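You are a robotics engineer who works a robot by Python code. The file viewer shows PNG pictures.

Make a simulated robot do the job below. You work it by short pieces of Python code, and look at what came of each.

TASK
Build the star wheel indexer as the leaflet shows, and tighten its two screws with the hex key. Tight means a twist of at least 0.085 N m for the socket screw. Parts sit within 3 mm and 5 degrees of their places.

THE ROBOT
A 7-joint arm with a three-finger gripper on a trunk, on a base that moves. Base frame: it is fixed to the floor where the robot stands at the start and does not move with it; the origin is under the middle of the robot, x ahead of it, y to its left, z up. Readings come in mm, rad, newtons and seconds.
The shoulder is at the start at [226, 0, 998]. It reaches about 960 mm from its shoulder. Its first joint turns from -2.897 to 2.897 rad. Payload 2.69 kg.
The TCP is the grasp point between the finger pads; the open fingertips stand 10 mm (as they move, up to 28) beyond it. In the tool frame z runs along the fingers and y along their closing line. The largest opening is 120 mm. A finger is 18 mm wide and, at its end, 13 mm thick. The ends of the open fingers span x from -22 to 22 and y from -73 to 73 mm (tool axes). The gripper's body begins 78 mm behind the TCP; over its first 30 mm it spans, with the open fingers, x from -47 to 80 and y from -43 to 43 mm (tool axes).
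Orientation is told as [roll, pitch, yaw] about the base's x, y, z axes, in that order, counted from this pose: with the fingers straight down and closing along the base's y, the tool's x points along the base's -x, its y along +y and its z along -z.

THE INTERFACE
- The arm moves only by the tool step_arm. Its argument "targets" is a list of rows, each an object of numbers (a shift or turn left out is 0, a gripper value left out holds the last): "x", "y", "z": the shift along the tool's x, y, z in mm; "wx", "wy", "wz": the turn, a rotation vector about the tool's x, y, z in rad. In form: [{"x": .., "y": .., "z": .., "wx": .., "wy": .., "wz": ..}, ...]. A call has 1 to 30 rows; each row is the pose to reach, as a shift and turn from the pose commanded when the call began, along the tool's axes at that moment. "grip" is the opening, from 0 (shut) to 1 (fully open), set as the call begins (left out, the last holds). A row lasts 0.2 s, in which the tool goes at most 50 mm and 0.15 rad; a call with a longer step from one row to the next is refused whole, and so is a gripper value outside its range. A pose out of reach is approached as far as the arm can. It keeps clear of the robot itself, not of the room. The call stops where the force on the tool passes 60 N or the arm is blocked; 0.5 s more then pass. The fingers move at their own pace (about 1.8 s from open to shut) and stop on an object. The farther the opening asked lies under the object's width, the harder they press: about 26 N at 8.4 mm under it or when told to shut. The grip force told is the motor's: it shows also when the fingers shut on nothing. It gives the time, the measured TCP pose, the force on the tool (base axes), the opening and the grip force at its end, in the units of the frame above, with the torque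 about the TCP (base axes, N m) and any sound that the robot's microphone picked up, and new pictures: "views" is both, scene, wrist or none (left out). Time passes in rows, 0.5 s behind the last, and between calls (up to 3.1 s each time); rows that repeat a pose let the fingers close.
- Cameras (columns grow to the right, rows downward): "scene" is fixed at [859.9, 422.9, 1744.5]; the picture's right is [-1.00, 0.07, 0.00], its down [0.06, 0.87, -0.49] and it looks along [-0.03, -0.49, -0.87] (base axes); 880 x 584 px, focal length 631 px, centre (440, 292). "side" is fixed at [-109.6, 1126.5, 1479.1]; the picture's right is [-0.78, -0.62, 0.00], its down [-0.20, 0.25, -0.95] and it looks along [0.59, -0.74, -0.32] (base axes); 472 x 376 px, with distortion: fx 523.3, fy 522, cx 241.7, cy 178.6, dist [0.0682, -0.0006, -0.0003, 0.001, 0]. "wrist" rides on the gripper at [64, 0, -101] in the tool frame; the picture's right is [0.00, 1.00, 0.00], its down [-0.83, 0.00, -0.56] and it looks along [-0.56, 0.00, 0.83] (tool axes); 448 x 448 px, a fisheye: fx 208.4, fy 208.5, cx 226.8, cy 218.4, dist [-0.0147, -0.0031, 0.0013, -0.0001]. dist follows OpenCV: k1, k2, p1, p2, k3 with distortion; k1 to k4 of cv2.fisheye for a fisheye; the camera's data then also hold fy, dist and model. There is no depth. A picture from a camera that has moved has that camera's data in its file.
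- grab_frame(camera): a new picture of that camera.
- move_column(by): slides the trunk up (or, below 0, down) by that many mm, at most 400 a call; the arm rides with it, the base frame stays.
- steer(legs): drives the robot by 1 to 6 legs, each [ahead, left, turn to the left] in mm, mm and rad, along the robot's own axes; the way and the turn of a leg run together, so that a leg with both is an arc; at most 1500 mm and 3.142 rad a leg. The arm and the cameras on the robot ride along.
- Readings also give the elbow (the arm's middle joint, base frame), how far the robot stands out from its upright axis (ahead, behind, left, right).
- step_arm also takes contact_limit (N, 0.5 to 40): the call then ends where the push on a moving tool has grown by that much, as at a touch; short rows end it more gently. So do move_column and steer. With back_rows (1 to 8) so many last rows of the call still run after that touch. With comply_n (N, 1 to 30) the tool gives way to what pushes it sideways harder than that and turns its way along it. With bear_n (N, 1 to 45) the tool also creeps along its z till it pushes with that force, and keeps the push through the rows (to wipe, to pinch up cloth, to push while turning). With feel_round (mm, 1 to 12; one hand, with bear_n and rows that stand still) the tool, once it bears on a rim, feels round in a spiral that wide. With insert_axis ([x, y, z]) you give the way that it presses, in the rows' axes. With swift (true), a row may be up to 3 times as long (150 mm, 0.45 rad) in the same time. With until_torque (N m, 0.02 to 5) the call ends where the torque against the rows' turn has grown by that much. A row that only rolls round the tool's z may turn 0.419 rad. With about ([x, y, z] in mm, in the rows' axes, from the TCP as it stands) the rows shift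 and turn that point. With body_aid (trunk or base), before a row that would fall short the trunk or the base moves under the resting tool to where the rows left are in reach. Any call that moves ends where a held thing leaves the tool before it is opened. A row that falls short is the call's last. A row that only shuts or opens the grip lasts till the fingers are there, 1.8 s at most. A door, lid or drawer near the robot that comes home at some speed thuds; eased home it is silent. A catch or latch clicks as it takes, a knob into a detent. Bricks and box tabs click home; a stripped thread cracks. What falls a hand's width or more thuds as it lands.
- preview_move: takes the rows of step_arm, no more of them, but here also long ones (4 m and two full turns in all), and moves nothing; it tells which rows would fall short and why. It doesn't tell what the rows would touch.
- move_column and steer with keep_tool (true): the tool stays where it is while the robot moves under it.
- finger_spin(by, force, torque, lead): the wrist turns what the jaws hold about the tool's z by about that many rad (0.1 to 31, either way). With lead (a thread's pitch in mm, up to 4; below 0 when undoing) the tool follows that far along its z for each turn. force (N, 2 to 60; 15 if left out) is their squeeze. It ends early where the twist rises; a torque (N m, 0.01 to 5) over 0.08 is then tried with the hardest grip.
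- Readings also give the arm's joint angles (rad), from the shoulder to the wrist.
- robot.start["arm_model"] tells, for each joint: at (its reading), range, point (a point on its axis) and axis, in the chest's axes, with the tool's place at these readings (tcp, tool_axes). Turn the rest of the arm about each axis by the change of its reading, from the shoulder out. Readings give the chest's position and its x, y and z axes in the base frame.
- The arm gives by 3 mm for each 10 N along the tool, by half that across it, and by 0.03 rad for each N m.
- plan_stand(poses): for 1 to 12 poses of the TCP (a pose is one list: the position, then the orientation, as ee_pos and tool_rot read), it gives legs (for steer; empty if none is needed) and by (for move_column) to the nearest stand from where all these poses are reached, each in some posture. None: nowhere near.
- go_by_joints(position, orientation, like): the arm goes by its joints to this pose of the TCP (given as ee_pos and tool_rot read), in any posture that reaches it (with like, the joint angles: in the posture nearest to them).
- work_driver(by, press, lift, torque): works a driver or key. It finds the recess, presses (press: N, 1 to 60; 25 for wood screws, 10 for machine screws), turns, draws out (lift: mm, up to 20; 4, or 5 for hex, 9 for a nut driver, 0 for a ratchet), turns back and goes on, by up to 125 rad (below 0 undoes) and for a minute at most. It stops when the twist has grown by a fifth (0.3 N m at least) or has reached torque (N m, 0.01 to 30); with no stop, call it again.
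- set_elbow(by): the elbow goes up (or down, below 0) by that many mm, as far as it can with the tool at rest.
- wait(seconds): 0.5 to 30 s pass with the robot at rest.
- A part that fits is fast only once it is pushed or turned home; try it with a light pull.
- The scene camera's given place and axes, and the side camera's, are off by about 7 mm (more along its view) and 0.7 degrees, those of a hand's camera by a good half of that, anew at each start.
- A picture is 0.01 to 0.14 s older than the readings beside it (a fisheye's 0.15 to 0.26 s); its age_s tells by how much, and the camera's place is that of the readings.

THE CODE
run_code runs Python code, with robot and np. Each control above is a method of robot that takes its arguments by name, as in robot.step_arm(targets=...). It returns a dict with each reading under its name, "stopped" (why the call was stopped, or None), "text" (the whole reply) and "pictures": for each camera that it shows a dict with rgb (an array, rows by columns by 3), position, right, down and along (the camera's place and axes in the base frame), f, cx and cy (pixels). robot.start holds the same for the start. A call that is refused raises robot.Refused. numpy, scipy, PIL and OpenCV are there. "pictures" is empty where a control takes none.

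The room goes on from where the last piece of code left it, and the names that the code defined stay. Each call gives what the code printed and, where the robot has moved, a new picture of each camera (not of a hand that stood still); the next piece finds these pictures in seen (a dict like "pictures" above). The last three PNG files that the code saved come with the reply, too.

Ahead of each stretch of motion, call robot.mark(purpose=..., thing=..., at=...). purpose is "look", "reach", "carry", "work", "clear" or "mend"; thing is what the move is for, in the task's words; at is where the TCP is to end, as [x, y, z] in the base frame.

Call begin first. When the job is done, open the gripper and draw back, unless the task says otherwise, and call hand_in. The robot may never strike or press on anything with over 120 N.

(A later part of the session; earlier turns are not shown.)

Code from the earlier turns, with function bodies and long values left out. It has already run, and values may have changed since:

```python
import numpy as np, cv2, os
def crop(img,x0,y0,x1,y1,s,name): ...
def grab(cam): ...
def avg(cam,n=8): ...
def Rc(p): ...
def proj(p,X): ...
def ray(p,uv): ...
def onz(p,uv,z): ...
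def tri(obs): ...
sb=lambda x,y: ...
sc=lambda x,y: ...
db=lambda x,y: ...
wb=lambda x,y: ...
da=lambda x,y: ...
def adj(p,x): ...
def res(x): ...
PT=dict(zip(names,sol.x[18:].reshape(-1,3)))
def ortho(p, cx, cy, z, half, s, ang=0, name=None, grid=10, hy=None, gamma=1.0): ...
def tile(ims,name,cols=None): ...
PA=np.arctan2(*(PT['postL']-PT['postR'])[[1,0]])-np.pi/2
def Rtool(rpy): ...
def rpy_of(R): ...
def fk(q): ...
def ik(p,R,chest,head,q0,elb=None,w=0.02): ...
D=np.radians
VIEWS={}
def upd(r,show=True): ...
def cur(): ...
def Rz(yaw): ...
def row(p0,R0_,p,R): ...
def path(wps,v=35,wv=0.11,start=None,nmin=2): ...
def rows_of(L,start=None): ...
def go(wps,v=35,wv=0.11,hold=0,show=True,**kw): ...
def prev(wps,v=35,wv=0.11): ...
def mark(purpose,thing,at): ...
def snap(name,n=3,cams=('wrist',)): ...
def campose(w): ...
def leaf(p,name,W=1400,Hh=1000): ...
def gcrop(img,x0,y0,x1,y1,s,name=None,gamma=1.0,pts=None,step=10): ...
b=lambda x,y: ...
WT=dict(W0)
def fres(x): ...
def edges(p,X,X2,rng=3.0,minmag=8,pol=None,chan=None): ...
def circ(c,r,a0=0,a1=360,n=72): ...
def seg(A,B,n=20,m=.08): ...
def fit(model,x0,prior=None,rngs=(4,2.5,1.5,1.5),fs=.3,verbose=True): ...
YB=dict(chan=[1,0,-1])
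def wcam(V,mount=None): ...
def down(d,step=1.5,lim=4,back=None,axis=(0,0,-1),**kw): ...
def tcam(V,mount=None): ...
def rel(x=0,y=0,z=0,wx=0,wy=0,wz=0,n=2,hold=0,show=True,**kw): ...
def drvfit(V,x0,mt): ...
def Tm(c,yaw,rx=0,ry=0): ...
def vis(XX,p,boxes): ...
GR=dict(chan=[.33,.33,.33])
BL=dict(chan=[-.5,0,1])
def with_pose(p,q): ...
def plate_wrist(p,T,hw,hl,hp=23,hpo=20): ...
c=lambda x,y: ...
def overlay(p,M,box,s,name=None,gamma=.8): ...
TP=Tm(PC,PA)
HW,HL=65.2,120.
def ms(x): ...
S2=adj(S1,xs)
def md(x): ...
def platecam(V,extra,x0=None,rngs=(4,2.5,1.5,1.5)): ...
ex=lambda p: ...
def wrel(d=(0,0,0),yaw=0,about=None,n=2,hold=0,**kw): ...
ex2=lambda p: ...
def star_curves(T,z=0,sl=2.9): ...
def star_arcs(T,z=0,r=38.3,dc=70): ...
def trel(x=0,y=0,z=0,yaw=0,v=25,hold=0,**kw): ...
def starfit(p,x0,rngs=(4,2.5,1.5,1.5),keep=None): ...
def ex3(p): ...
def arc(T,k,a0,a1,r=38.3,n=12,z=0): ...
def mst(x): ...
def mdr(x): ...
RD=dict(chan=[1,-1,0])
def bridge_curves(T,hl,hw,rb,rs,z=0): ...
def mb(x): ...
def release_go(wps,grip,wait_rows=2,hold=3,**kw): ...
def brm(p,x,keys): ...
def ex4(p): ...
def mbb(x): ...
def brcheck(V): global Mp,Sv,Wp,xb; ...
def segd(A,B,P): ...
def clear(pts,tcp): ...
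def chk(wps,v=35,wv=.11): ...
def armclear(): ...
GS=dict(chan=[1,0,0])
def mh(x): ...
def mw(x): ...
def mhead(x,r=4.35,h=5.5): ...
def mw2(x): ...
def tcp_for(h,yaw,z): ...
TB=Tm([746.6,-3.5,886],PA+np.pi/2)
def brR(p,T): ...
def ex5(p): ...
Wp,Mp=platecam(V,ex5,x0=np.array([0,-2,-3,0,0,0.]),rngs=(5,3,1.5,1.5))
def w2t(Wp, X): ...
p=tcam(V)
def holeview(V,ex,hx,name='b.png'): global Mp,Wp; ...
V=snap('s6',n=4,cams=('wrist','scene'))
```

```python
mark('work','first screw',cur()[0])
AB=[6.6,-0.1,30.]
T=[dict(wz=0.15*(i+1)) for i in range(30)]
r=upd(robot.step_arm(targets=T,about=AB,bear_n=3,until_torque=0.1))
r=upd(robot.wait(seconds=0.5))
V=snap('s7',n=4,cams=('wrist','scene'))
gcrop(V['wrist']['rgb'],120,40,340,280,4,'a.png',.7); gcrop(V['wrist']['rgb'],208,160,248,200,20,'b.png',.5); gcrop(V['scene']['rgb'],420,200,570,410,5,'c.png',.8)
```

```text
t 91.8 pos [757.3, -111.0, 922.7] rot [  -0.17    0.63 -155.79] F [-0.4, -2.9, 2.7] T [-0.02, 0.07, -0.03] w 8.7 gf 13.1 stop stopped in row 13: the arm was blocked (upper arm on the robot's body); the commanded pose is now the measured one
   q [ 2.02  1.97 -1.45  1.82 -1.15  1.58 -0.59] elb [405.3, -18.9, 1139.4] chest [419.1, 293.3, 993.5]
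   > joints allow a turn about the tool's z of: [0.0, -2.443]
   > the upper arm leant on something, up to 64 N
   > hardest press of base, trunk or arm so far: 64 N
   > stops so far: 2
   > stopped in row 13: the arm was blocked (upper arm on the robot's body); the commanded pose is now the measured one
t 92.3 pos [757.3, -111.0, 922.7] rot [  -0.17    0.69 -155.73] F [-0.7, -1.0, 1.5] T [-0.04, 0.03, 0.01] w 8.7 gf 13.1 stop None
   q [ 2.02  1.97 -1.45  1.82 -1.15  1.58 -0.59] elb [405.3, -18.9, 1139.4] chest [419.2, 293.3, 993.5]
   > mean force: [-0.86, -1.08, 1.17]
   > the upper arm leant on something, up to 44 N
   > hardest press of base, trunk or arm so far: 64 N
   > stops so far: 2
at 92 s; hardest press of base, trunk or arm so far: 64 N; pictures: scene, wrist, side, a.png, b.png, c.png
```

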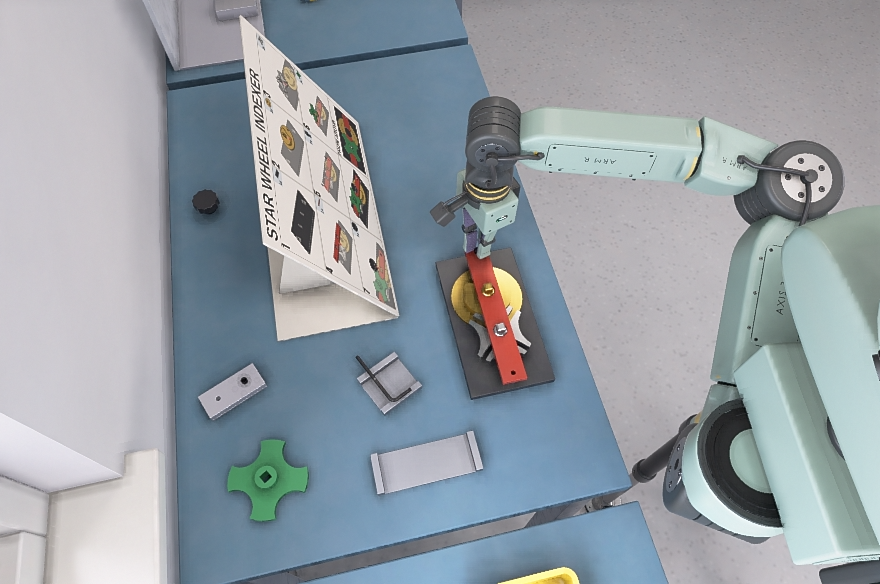

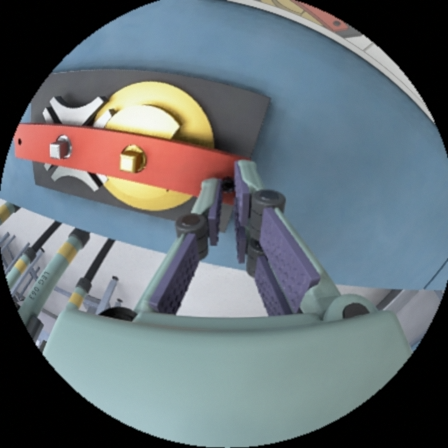

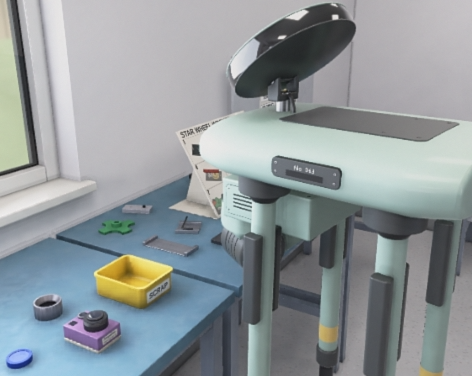

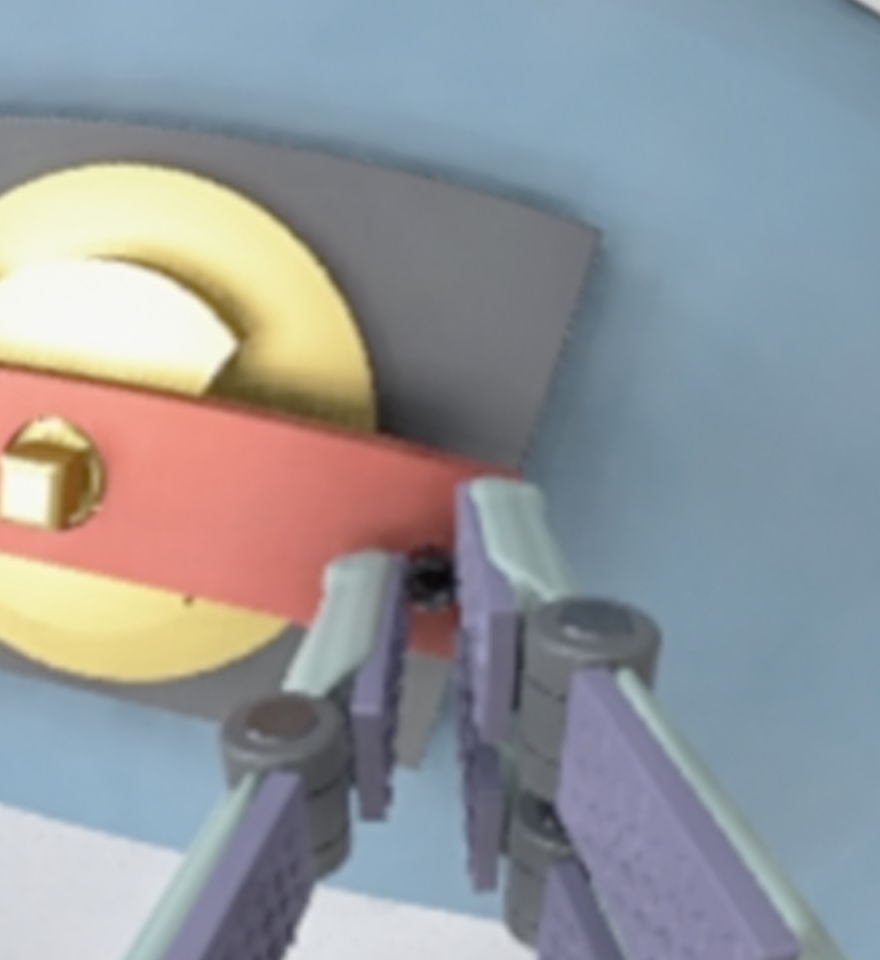

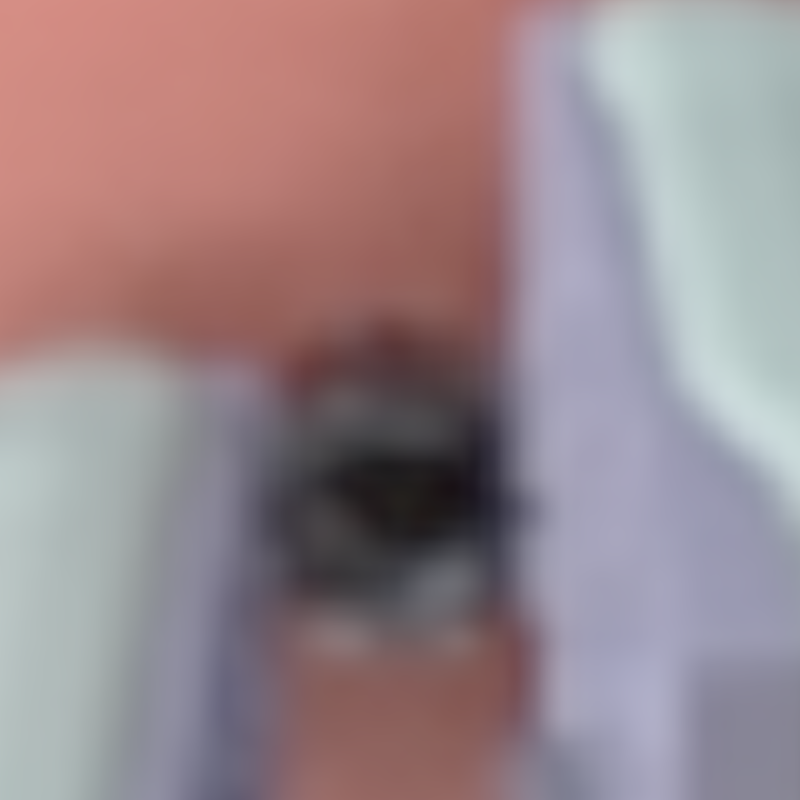

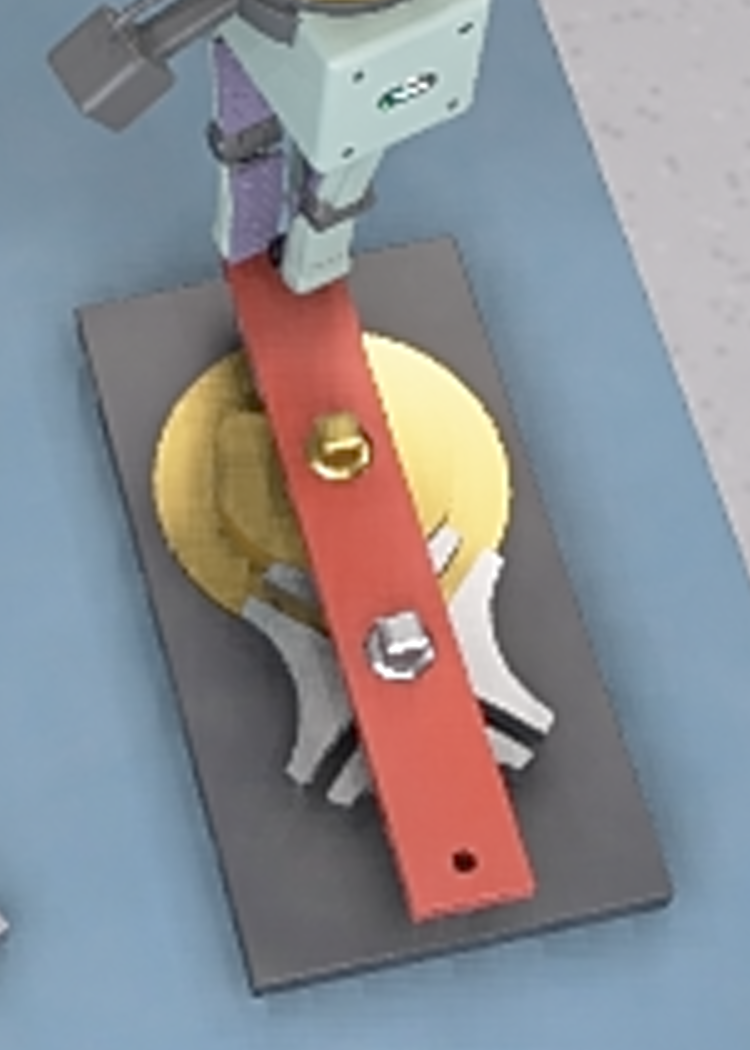

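```python
mark('mend','upper arm off the robot body',cur()[0])
r=upd(robot.set_elbow(by=-130))
r=upd(robot.wait(seconds=0.5))
V=snap('s8',n=4,cams=('wrist','scene'))
gcrop(V['wrist']['rgb'],208,160,248,200,20,'b.png',.5)
```

```text
t 93.5 pos [758.7, -110.2, 921.8] rot [  -0.11    0.57 -155.73] F [-2.1, 0.3, 0.2] T [-0.02, 0.03, -0.02] w 8.7 gf 13.4 stop None
   q [ 1.91  1.59 -1.14  1.82 -1.44  1.97 -0.48] elb [426.8, -57.1, 1011.1] chest [419.1, 292.3, 989.8]
   > the upper arm leant on something, up to 43 N
   > hardest press of base, trunk or arm so far: 64 N
   > stops so far: 2
t 94.0 pos [758.7, -110.2, 921.9] rot [  -0.11    0.57 -155.73] F [-1.2, -0.7, 1.8] T [-0.02, 0.01, 0.02] w 8.7 gf 13.1 stop None
   q [ 1.91  1.59 -1.15  1.82 -1.44  1.97 -0.48] elb [430.9, -60.5, 1011.8] chest [418.9, 291.8, 990.5]
   > mean force: [-0.74, 0.02, 1.77]
   > hardest press of base, trunk or arm so far: 64 N
   > stops so far: 2
at 94 s; hardest press of base, trunk or arm so far: 64 N; pictures: scene, wrist, side, b.png
```

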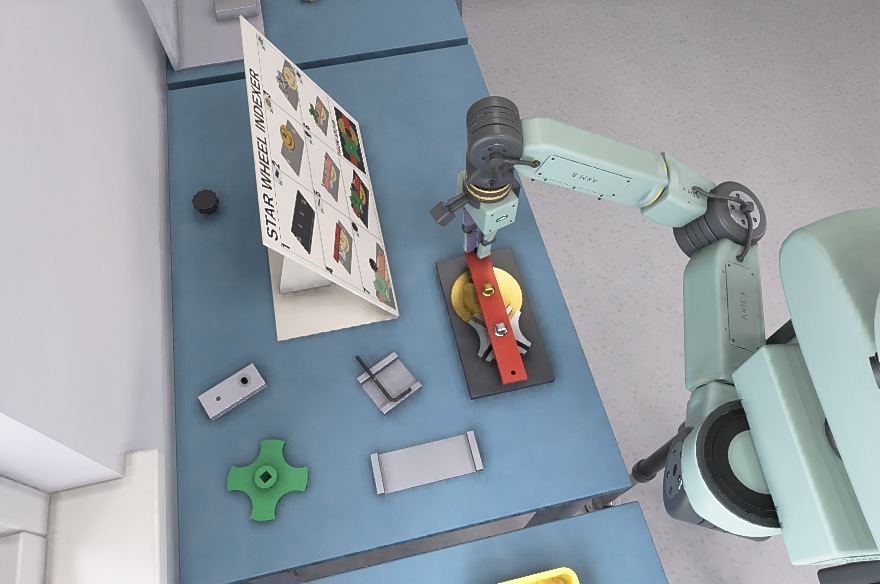

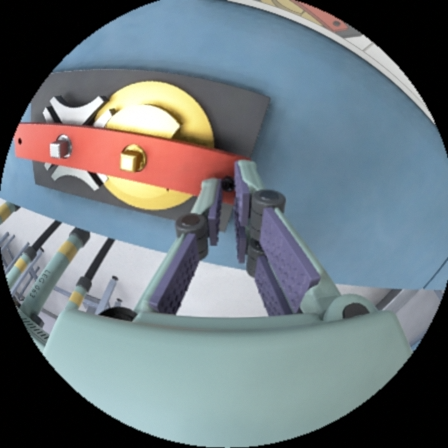

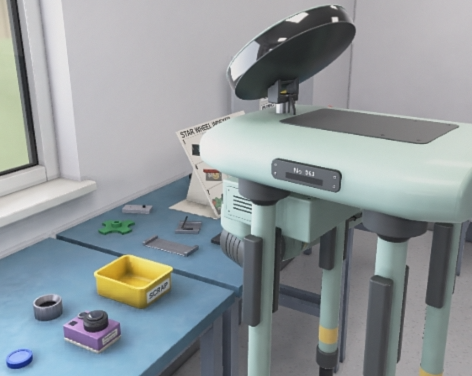

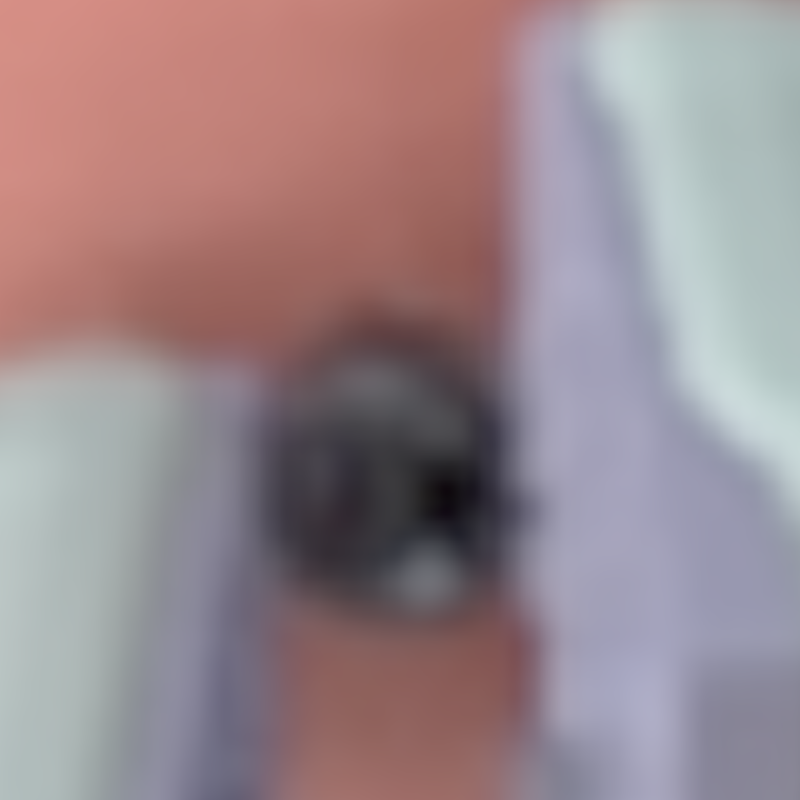

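```python
import io,contextlib
with contextlib.redirect_stdout(io.StringIO()):
    Wb5,_=platecam(VIEWS['br5'],ex4,x0=np.array([0,-1,-3,0,0,0.])); Wb3,_=platecam(VIEWS['br3'],ex4,x0=np.array([0,-1,-3,0,0,0.]))
KA=np.arctan2(*(PT['keytip']-PT['keycorner'])[[1,0]]); print(np.degrees(KA))
tile([ortho(q,925,90,859.5,55,6,ang=KA,gamma=.7) for q in(S2,Wb3,wcam(VIEWS['br6']),wcam(VIEWS['br1']))],'a.png',2)
gcrop(VIEWS['br5']['wrist']['rgb'],370,80,440,190,10,'b.png',.6)
gcrop(VIEWS['star5']['wrist']['rgb'],205,270,285,325,14,'c.png',.6)
```

```text
-55.73696966659074
at 94 s; hardest press of base, trunk or arm so far: 64 N; pictures: a.png, b.png, c.png
```

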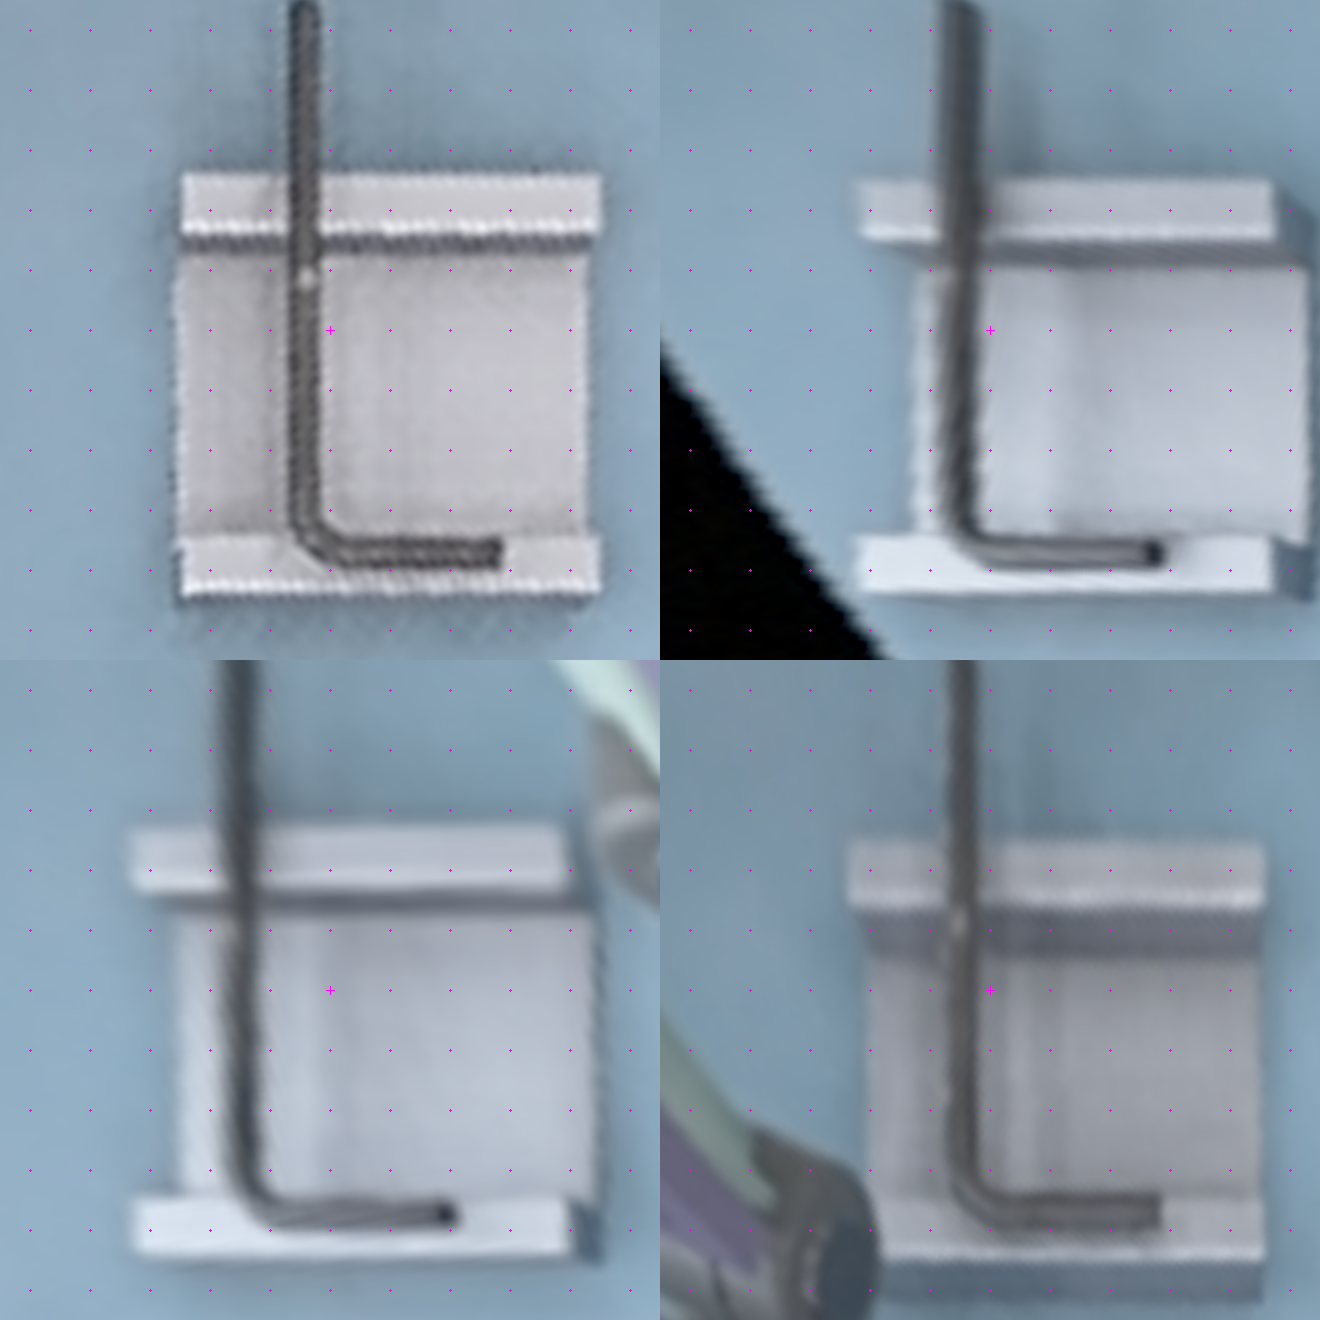

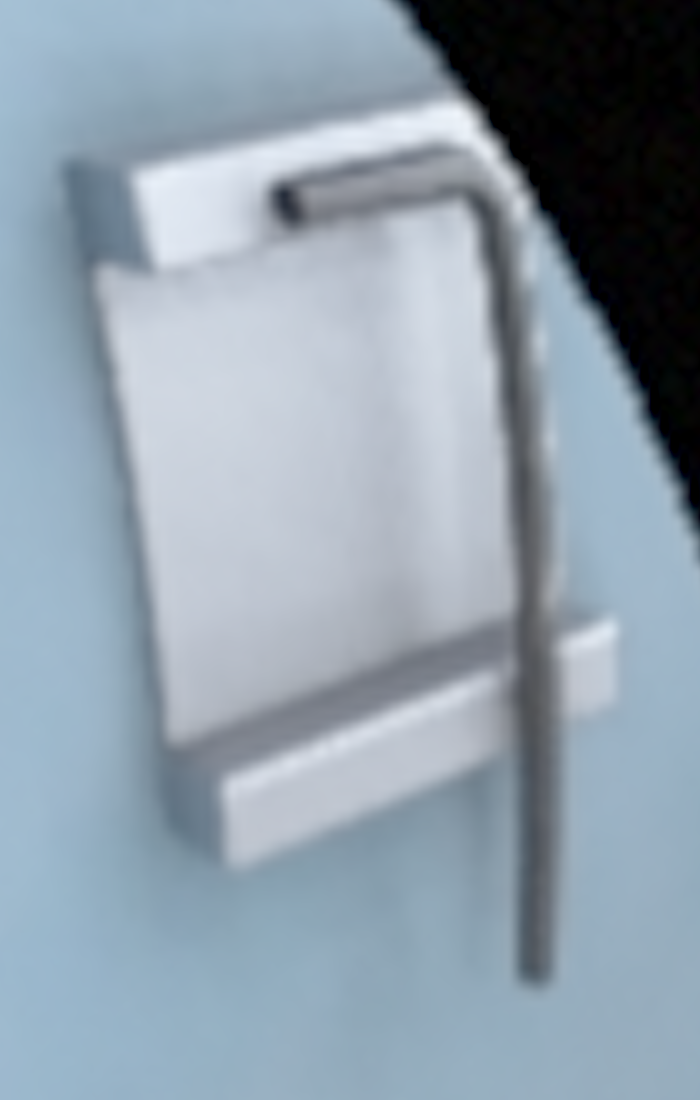

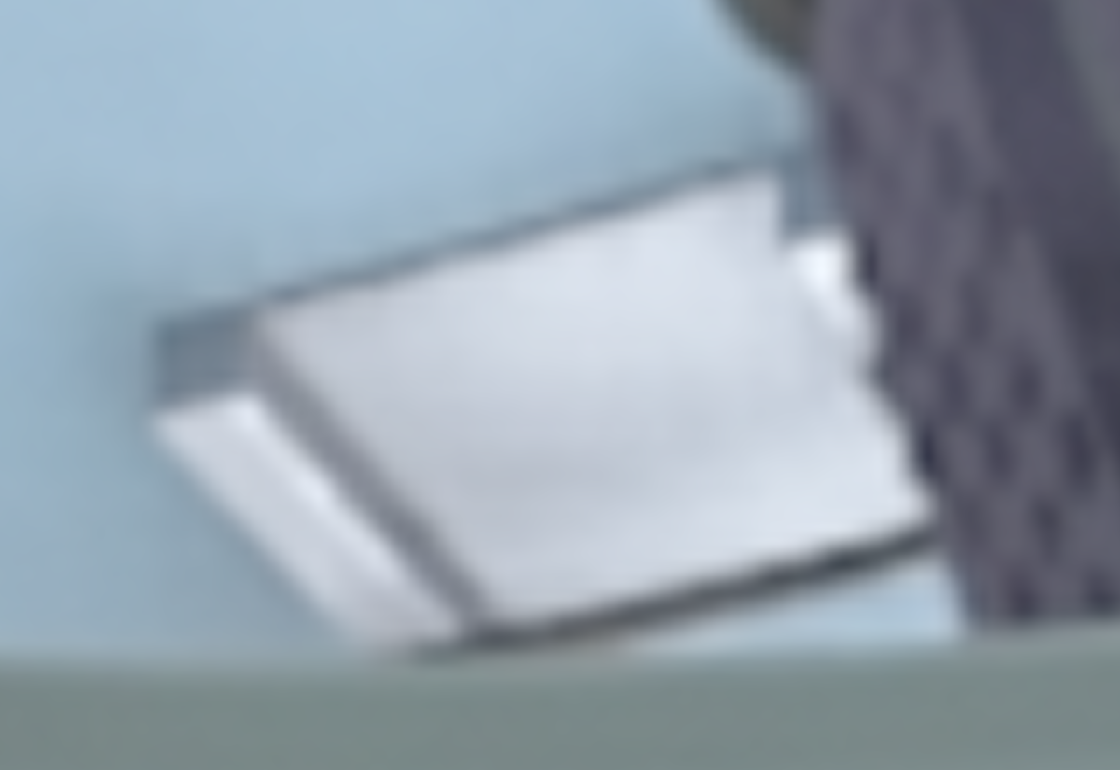

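```python
mark('work','first screw',cur()[0])
T=[dict(wz=0.15*(i+1)) for i in range(13)]
r=upd(robot.step_arm(targets=T,about=AB,bear_n=3,until_torque=0.1))
r=upd(robot.wait(seconds=0.5))
V=snap('s9',n=4,cams=('wrist','scene'))
gcrop(V['wrist']['rgb'],60,40,400,300,3.5,'a.png',.7); gcrop(V['wrist']['rgb'],208,160,248,200,20,'b.png',.5)
for b_ in[(280,345,-25),(270,380,-30),(285,330,-20),(280,400,-32)]:
    hd=D(b_[2]); ch=np.array([b_[0]+125*np.cos(hd),b_[1]+125*np.sin(hd),995.]); print(b_,ch[:2]+100*np.array([np.cos(hd),np.sin(hd)]))
    for k,v in dict(scr2=[1129,72,893,-58],postL=[731,100,920,-80],postR=[763,-107,920,-80],key=[925,95,885,-56]).items():
        for el in(1060,1160):
            q,e,pts=ik(v[:3],Rz(v[3]),ch,hd,np.array([1.,1.85,-1.3,1.8,-1.2,1.7,-1.3]),elb=el-995,w=.001); print('  ',k,round(e,1),q,pts[3],clear(pts,v[:3]))
```

```text
t 97.0 pos [763.2, -102.5, 922.8] rot [-0.57  0.06 91.96] F [0.0, -3.0, 2.9] T [-0.08, 0.0, 0.0] w 8.7 gf 12.7 stop None
   q [ 1.95  1.72 -1.25  1.84 -1.33  1.83  1.48] elb [419.0, -50.1, 1056.4] chest [418.9, 291.7, 990.5]
   > joints allow a turn about the tool's z of: [1.571, -4.363]
   > hardest press of base, trunk or arm so far: 64 N
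   > stops so far: 2
t 97.6 pos [763.2, -102.5, 922.8] rot [-0.57  0.06 91.85] F [0.3, -3.0, 1.9] T [-0.07, -0.02, -0.04] w 8.7 gf 12.6 stop None
   q [ 1.95  1.72 -1.25  1.84 -1.33  1.83  1.48] elb [419.0, -50.1, 1056.4] chest [418.9, 291.7, 990.5]
   > mean force: [-0.18, -3.53, 3.46]
   > hardest press of base, trunk or arm so far: 64 N
   > stops so far: 2
(280, 345, -25) [483.92 249.91]
   scr2 0.0 [ 0.28  1.74 -1.47  0.87 -1.5   1.76 -1.95] [ 774.83   44.97 1060.02] [215.  65. 113.]
   scr2 0.0 [ 0.11  2.12 -2.45  0.87 -0.59  1.4  -2.16] [ 769.83  101.46 1159.55] [282.  83. 113.]
   postL 0.0 [ 1.32  1.71 -1.08  2.39 -1.11  1.8  -1.03] [ 448.05 -104.13 1060.01] [472. 312. 214.]
   postL 0.0 [ 1.47  2.01 -1.17  2.39 -0.99  1.5  -1.2 ] [ 408.12  -62.97 1159.98] [505. 312. 214.]
   postR 0.0 [ 1.43  1.72 -1.26  1.88 -1.32  1.82 -1.67] [ 414.18  -99.04 1060.  ] [487. 275. 158.]
   postR 0.0 [ 1.49  2.04 -1.47  1.88 -1.1   1.51 -1.78] [ 404.13  -61.98 1159.97] [506. 275. 158.]
   key 0.0 [ 0.85  1.73 -1.36  1.87 -1.35  1.72 -1.55] [ 614.81  -80.99 1060.01] [351. 145. 110.]
   key 0.0 [ 0.89  2.05 -1.59  1.87 -1.12  1.42 -1.66] [ 596.71  -51.62 1159.97] [413. 145. 110.]
(270, 380, -30) [464.86 267.5 ]
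   scr2 0.0 [ 0.09  1.74 -1.49  0.65 -1.53  1.76 -2.09] [ 774.35   91.88 1060.03] [232.  76. 113.]
   scr2 0.0 [-0.06  2.04 -2.57  0.65 -0.51  1.48 -2.26] [ 772.81  135.03 1130.91] [283.  88. 113.]
   postL 0.0 [ 1.22  1.71 -1.12  2.32 -1.15  1.8  -1.09] [ 436.59  -87.23 1060.01] [488. 312. 214.]
   postL 0.0 [ 1.35  2.01 -1.22  2.32 -1.02  1.51 -1.24] [ 401.01  -48.03 1159.98] [525. 312. 214.]
   postR 0.0 [ 1.28  1.72 -1.28  1.79 -1.35  1.82 -1.71] [ 414.8   -84.81 1060.01] [499. 275. 158.]
   postR 0.0 [ 1.34  2.04 -1.52  1.79 -1.1   1.51 -1.82] [ 405.99  -49.01 1159.97] [523. 275. 158.]
   key 0.0 [ 0.74  1.73 -1.38  1.78 -1.37  1.72 -1.62] [ 603.85  -60.08 1060.01] [358. 145. 110.]
   key 0.0 [ 0.76  2.05 -1.63  1.78 -1.11  1.42 -1.72] [ 587.89  -30.   1159.96] [419. 145. 110.]
(285, 330, -20) [496.43 253.05]
   scr2 0.0 [ 0.42  1.74 -1.47  0.96 -1.49  1.75 -1.92] [ 775.97   32.84 1060.02] [211.  62. 113.]
   scr2 0.0 [ 0.3   2.11 -2.27  0.96 -0.73  1.41 -2.09] [ 768.75   81.1  1159.73] [276.  78. 113.]
   postL 0.0 [ 1.46  1.7  -1.06  2.41 -1.09  1.79 -1.05] [ 444.4   -98.98 1060.01] [469. 312. 214.]
   postL 0.0 [ 1.61  2.01 -1.15  2.41 -0.98  1.5  -1.22] [ 404.44  -55.46 1159.98] [499. 312. 214.]
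   postR 0.0 [ 1.55  1.72 -1.26  1.9  -1.32  1.81 -1.69] [ 414.36  -93.21 1060.  ] [482. 275. 158.]
   postR 0.0 [ 1.62  2.04 -1.47  1.9  -1.1   1.51 -1.8 ] [ 404.98  -55.63 1159.97] [499. 275. 158.]
   key 0.0 [ 0.98  1.73 -1.35  1.91 -1.35  1.72 -1.55] [ 615.55  -82.28 1060.  ] [351. 145. 110.]
   key 0.0 [ 1.01  2.05 -1.57  1.91 -1.12  1.42 -1.65] [ 597.2   -52.71 1159.97] [412. 145. 110.]
(280, 400, -32) [470.81 280.77]
   scr2 0.0 [ 0.09  1.74 -1.49  0.67 -1.53  1.76 -2.1 ] [ 774.56   95.4  1060.03] [233.  77. 113.]
   scr2 0.0 [-0.07  2.05 -2.57  0.67 -0.51  1.47 -2.27] [ 773.92  140.8  1134.25] [286.  89. 113.]
   postL 0.0 [ 1.22  1.71 -1.12  2.31 -1.15  1.8  -1.14] [ 427.7   -72.46 1060.01] [493. 312. 214.]
   postL 0.0 [ 1.36  2.01 -1.23  2.31 -1.02  1.51 -1.29] [ 394.24  -31.92 1159.98] [528. 312. 214.]
   postR 0.0 [ 1.26  1.72 -1.28  1.77 -1.36  1.82 -1.75] [ 415.97  -70.83 1060.01] [499. 275. 158.]
   postR 0.0 [ 1.32  2.04 -1.53  1.77 -1.1   1.51 -1.86] [ 408.53  -35.09 1159.97] [524. 275. 158.]
   key 0.0 [ 0.74  1.73 -1.38  1.79 -1.37  1.72 -1.65] [ 599.6   -50.96 1060.01] [361. 145. 110.]
   key 0.0 [ 0.76  2.05 -1.63  1.79 -1.11  1.42 -1.75] [ 584.49  -20.43 1159.96] [422. 145. 110.]
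at 98 s; hardest press of base, trunk or arm so far: 64 N; pictures: scene, wrist, side, a.png, b.png
```

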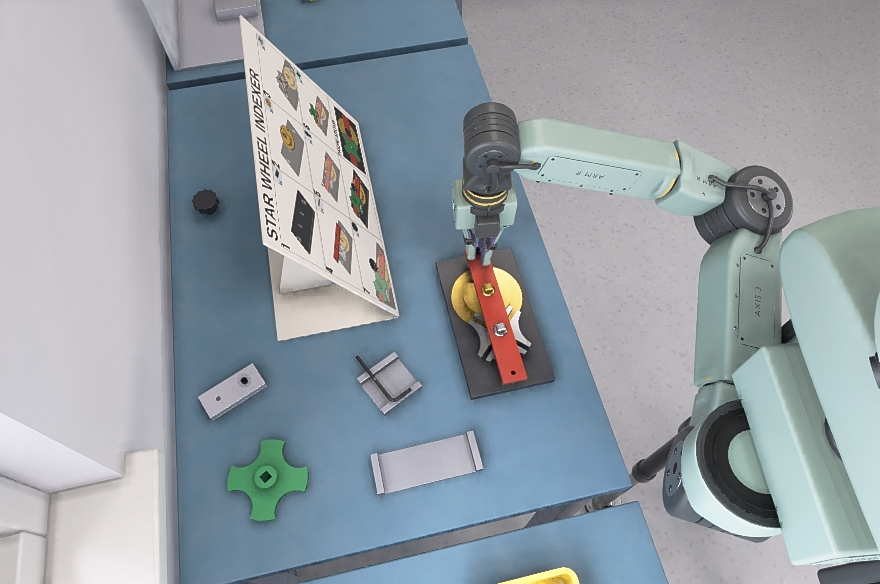

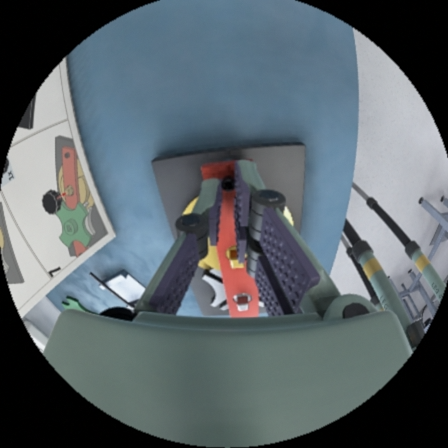

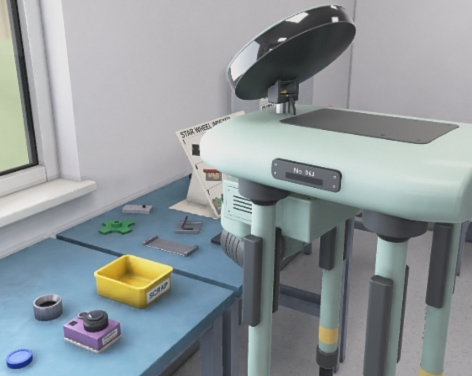

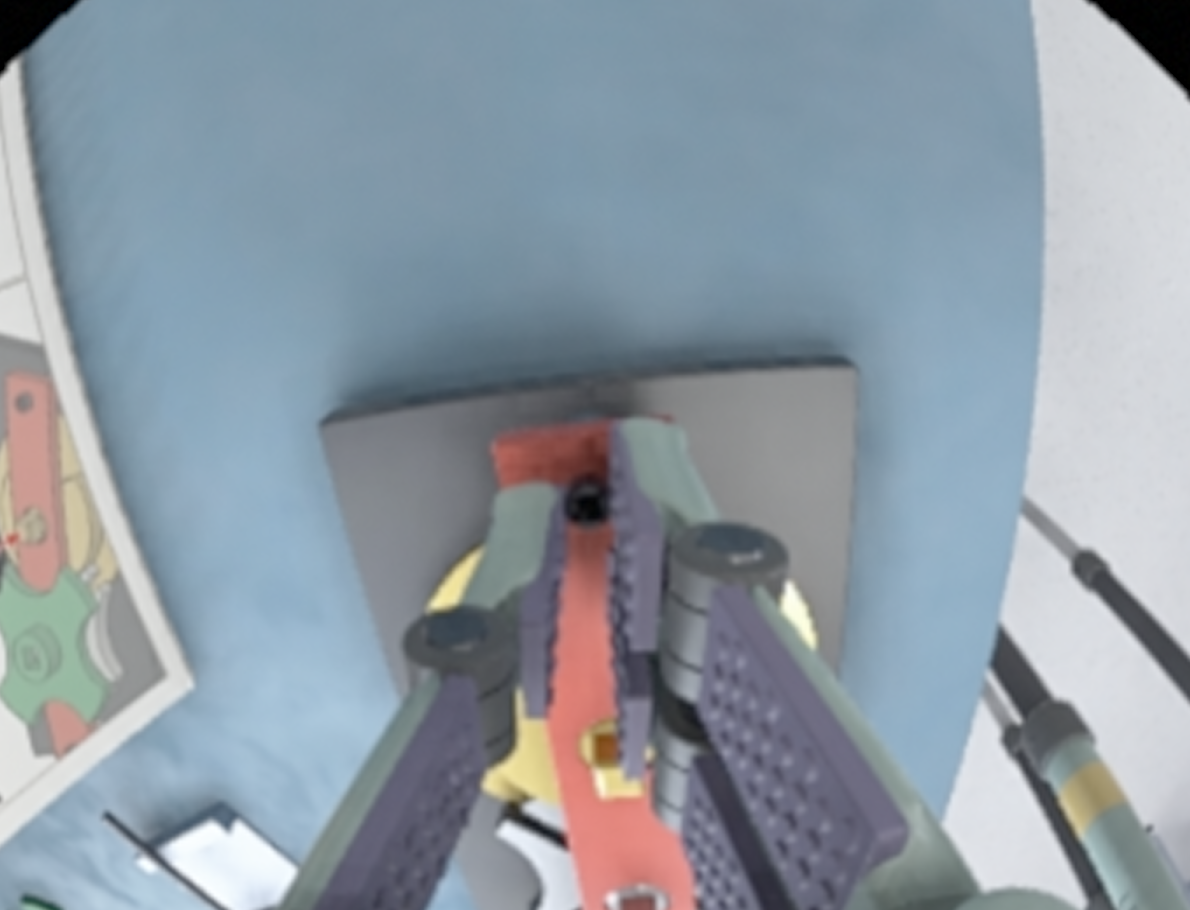

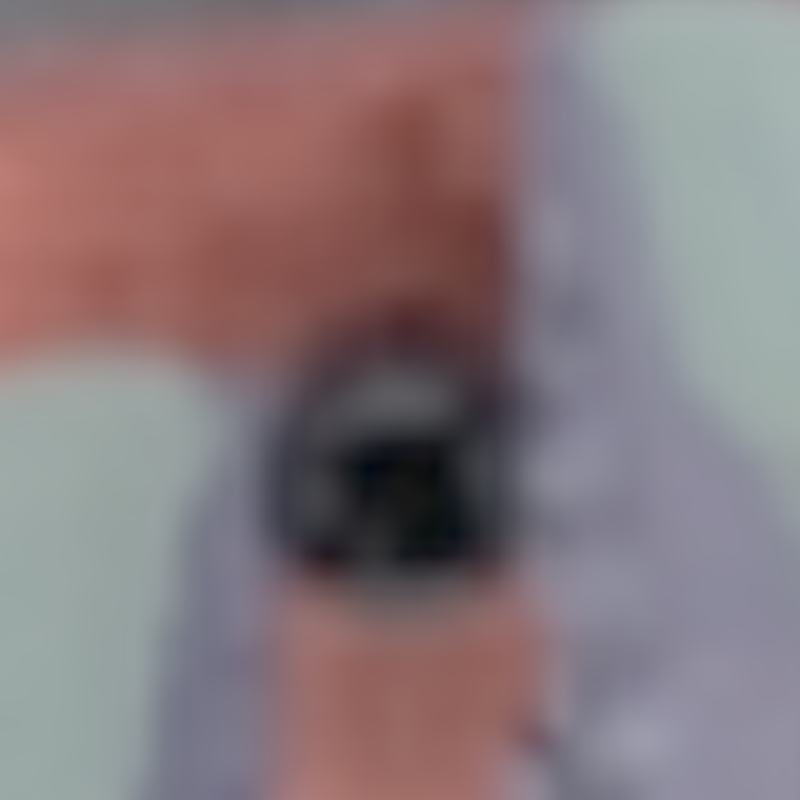

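```python
mark('mend','stand, so the upper arm clears the body',cur()[0]+[0,0,14])
r=rel(n=1,grip=18/120)
r=rel(z=-14,n=2)
r=upd(robot.steer(legs=[[-24,58,-0.44]],keep_tool=True)); print(r['robot x, y, heading'])
V=snap('s10',n=4,cams=('wrist','scene'))
gcrop(V['wrist']['rgb'],150,120,310,240,8,'a.png',.7)
```

```text
t 98.5 pos [763.2, -102.4, 922.8] rot [-0.52  0.11 91.73] F [0.2, 0.0, 0.2] T [0.0, 0.02, 0.0] w 18.4 gf 0.1 stop None
   q [ 1.96  1.72 -1.25  1.84 -1.33  1.83  1.48] elb [420.6, -47.9, 1057.0] chest [419.0, 291.8, 990.5]
   > mean force: [0.24, -0.69, 0.21]
   > joints allow a turn about the tool's z of: [1.571, -4.363]
   > hardest press of base, trunk or arm so far: 64 N
   > stops so far: 2
t 99.4 pos [765.5, -101.1, 935.8] rot [-0.57 -0.29 92.19] F [0.5, -0.8, 0.2] T [0.0, 0.01, -0.02] w 18.4 gf 0.1 stop None
   q [ 1.96  1.8  -1.27  1.82 -1.26  1.79  1.46] elb [417.0, -37.0, 1078.5] chest [420.3, 293.3, 989.0]
   > joints allow a turn about the tool's z of: [1.222, -4.363]
   > hardest press of base, trunk or arm so far: 64 N
   > stops so far: 2
t 103.4 pos [764.2, -100.3, 934.9] rot [-0.29 -0.34 92.3 ] F [-1.1, -1.0, 0.5] T [0.0, -0.01, 0.01] w 18.4 gf 0.2 stop None
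   q [ 1.46  1.87 -1.31  1.85 -1.2   1.72  1.55] elb [408.1, -77.1, 1105.4] chest [396.1, 300.8, 989.5]
   > hardest press of base, trunk or arm so far: 64 N
   > stops so far: 2
[281.0, 352.9, -0.442]
at 103 s; hardest press of base, trunk or arm so far: 64 N; pictures: scene, wrist, side, a.png
```

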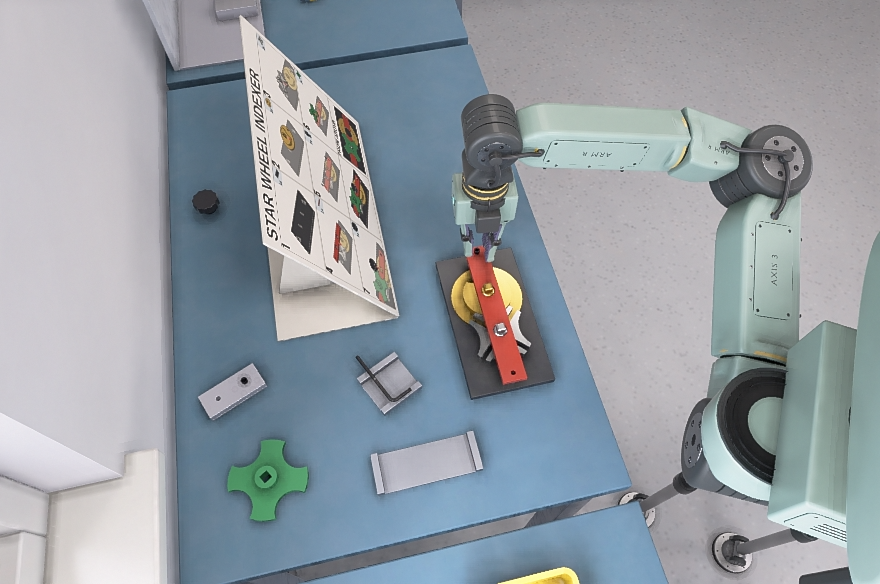

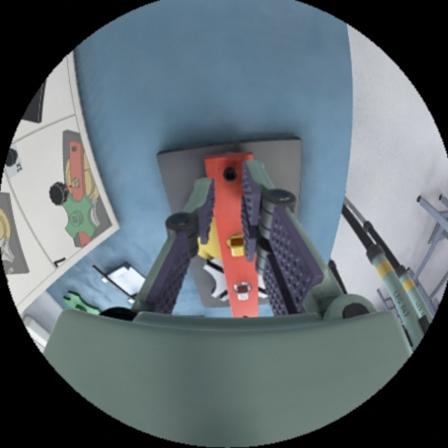

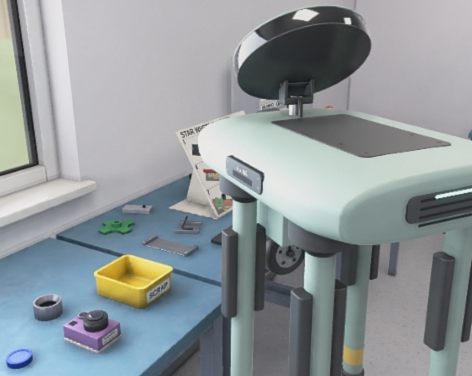

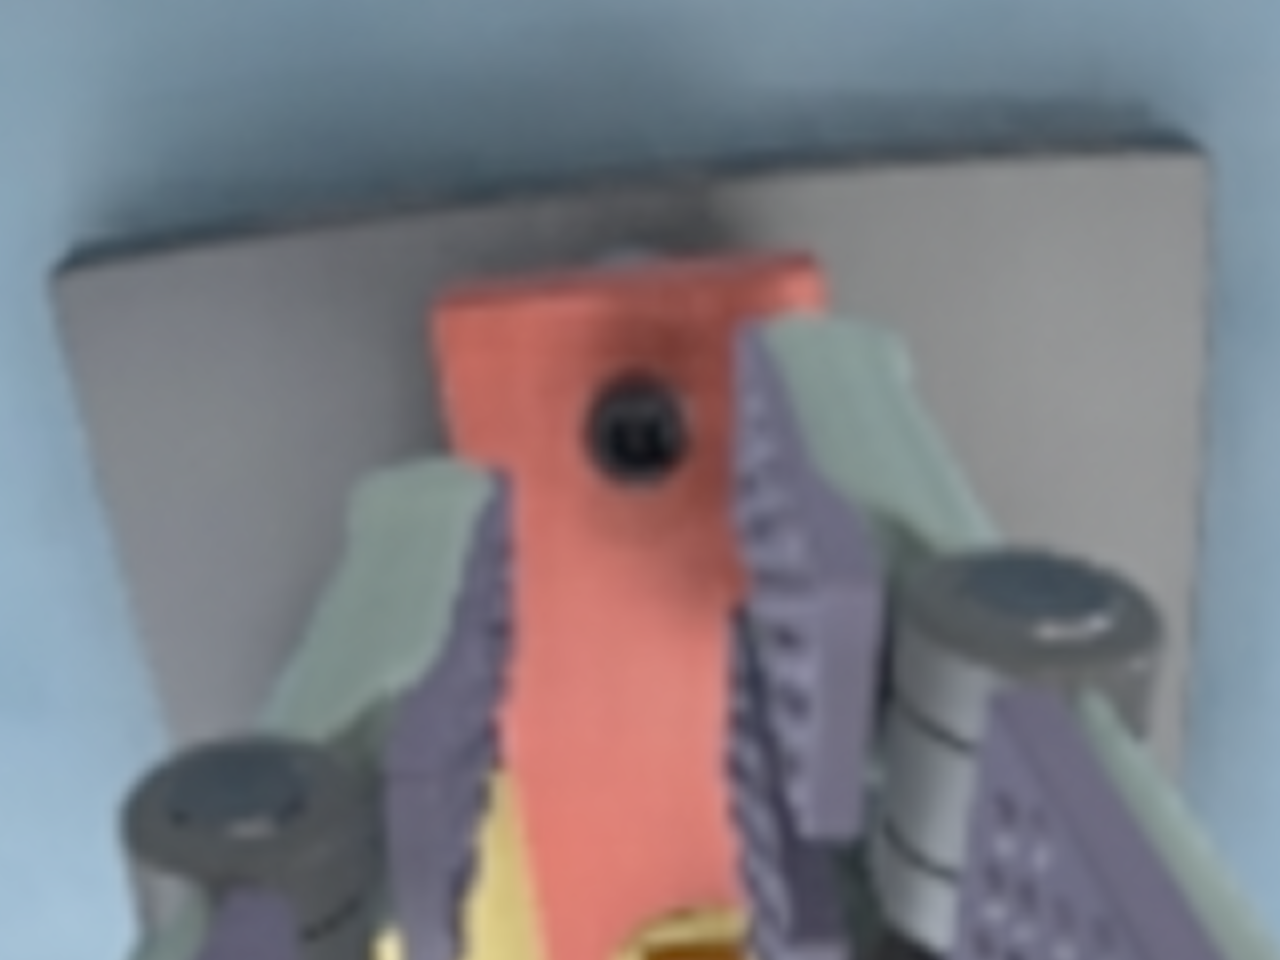

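```python
def hitbox(o,X,lo,hi):
    d=X-o; d=np.where(np.abs(d)<1e-9,1e-9,d); t1=(np.array(lo)-o)/d; t2=(np.array(hi)-o)/d
    tn=np.minimum(t1,t2).max(1); tf=np.maximum(t1,t2).min(1); return (tn<tf)&(tn<.985)&(tf>0)
def visible(p,X,w,bridge=True,extra=()):
    Xt=WT['position']+((X-p['position'])@Rc(p).T)@Rc(WT); o=WT['position']; h=w/2; hit=np.zeros(len(X),bool)
    for s,xw in((-1,10.5),(1,23.5)):
        for (y0,y1,z0,z1,e) in((h-2,h+16,-20,33,0),(h-2,h+25,-38,-12,3),(min(h,14)-2,max(h,16)+18,-85,-30,0)):
            ys=sorted([.8+s*y0,.8+s*y1]); hit|=hitbox(o,Xt,[1.3-xw-e,ys[0],z0],[1.3+xw+e,ys[1],z1])
    uv=proj(p,X); hit|=(uv[:,1]>303)|(np.hypot(uv[:,0]-226.8,uv[:,1]-218.4)>205)
    loc=lambda Y:(Y-TB.c)@TB.R
    if bridge: hit|=hitbox(loc(p['position']),loc(X),[-119,-20,-9],[119,20,.5])
    for lo,hi in (([-92,-57,-24],[22,57,-20]),([-3,-38,-21],[73,38,-10]),([-74,-39,-21],[4,39,-10]))+tuple(extra):
        hit|=hitbox(loc(p['position']),loc(X),lo,hi)&(X[:,2]<TB.c[2]+lo[2]+.5)
    for sx in(-35,35): hit|=hitbox(loc(p['position']),loc(X),[sx-8,-8,0],[sx+8,8,17])
    return ~hit
def asm_items(p0,w,green=False):
    c=TB.R.T@(p0['position']-TB.c); it=[]
    ex=(([-22,-45,1],[92,45,22]),) if green else ()
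    def add(XX,o,**k):
        ok=visible(p0,XX[0],w,extra=ex,**k)
        if green:
            loc=lambda Y:(Y-TB.c)@TB.R
            ok&=~hitbox(loc(p0['position']),loc(XX[0]),[-14,-49,0.6],[84,49,10])
        if ok.sum()>1: it.append(((XX[0][ok],XX[1][ok]),o))
    for s in(-1,1):
        z=-8 if s*c[1]>17.9 else 0; add(TB(seg([-116.7,s*17.9,z],[116.7,s*17.9,z],60,.02)),RD,bridge=False)
        z=-8 if s*c[0]>116.7 else 0; add(TB(seg([s*116.7,-17.9,z],[s*116.7,17.9,z],10,.1)),RD,bridge=False)
        add(TB(circ([s*35,0,0],10.6,n=24)),dict(chan=[1,0,0]),bridge=False) if 0 else None
        if s*c[1]<HW+10: add(TB(seg([-HL,s*HW,-28],[HL,s*HW,-28],50,.02)),BL)
        else: add(TB(seg([-HL,s*HW,-28],[HL,s*HW,-28],50,.02)),dict(GR,minmag=4))
        if s*c[0]<HL+10: add(TB(seg([s*HL,-HW,-28],[s*HL,HW,-28],26,.04)),BL)
        else: add(TB(seg([s*HL,-HW,-28],[s*HL,HW,-28],26,.04)),dict(GR,minmag=4))
    XX=circ([752.4,-38.55,864.3],56,n=90); a=np.degrees(np.arctan2(*((XX[0]-TB.c)@TB.R-[-35,0,0])[:,[1,0]].T)); ok=(np.abs(a)>55)&(((XX[0]-[752.4,-38.55,0])[:,:2]*(XX[0]-p0['position'])[:,:2]).sum(1)>0); add((XX[0][ok],XX[1][ok]),YB)
    return it
def asmcam(V,green=False,show=None,verbose=True):
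    Ww=wcam(V); R=V['R']
    # usual correction, in hand axes
    x=np.r_[R@CORR[:3],R@CORR[3:]]; x0=x.copy()
    for rngs in((5,3),(2,1.5,1.2)):
        it=asm_items(adj(Ww,x),V['width'],green); m=lambda x:[(adj(Ww,x),XX,o) for XX,o in it]
        x=fit(m,x,prior=lambda x:np.r_[(x[:3]-x0[:3])/2.5,(x[3:]-x0[3:])/.005],rngs=rngs,verbose=verbose and len(rngs)>2)
    if verbose: print('corr(hand axes)',R.T@x[:3],np.degrees(R.T@x[3:]),'sd',fit.sd[:3])
    if show: overlay(V['wrist'],m(x),(0,0,448,320),3,show)
    return adj(Ww,x)
CORR=np.array([-2.,1.,3.3,D(.4),D(-.3),0])
def headfit(V,Wp,hx,h0=8,r=4.3,name=None):
    c=TB([hx,0,0]); a=np.degrees(np.arctan2(*(c-Wp['position'])[[1,0]]))
    m=lambda x:[(Wp,circ([c[0],c[1],c[2]+x[0]],r,a-45,a+45,15),GS)]
    x=fit(m,[h0],rngs=(3,2,1.5),verbose=False)
    if name: 
        u,v=proj(Wp,c+[0,0,4])[0]; gcrop(V['wrist']['rgb'],u-15,v-15,u+15,v+15,20,name,.55,pts=[(proj(Wp,circ(c+[0,0,x[0]],r,n=24)[0]),(255,0,255)),(proj(Wp,circ(c,r,a+90,a+270,12)[0]),(0,255,0))])
    return x[0]
for k in('s6','s8','s9','s10'):
    Wp=asmcam(VIEWS[k],show='a.png'); print(k,'hole',w2t(Wp,TB([-105,0,0])),'head top above bridge',headfit(VIEWS[k],Wp,-105,name='b.png'))
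```

```text
n 146 rms px 0.14353907543123665
corr(hand axes) [-2.06  0.3   3.02] [ 0.77 -0.02  0.11] sd [0.19 0.39 0.13]
s6 hole [ 7.77  0.57 33.2 ] head top above bridge 10.587885161167744
n 153 rms px 0.18308370577281283
corr(hand axes) [-2.22  2.62 -4.12] [-0.19  0.41 -0.09] sd [0.2  0.7  0.36]
s8 hole [ 5.55 -4.21 39.63] head top above bridge 11.222957767623136
n 56 rms px 0.1568536389445365
corr(hand axes) [-2.97  1.03  3.67] [0.37 0.18 0.15] sd [0.61 0.59 0.33]
s9 hole [ 7.27  1.19 32.93] head top above bridge 7.014721420398362
n 80 rms px 0.150195273599565
corr(hand axes) [-2.02  0.57  3.24] [0.19 0.03 0.28] sd [0.49 0.61 0.34]
s10 hole [ 9.15  2.4  45.56] head top above bridge 6.930071327933303
at 103 s; hardest press of base, trunk or arm so far: 64 N; pictures: a.png, b.png
```

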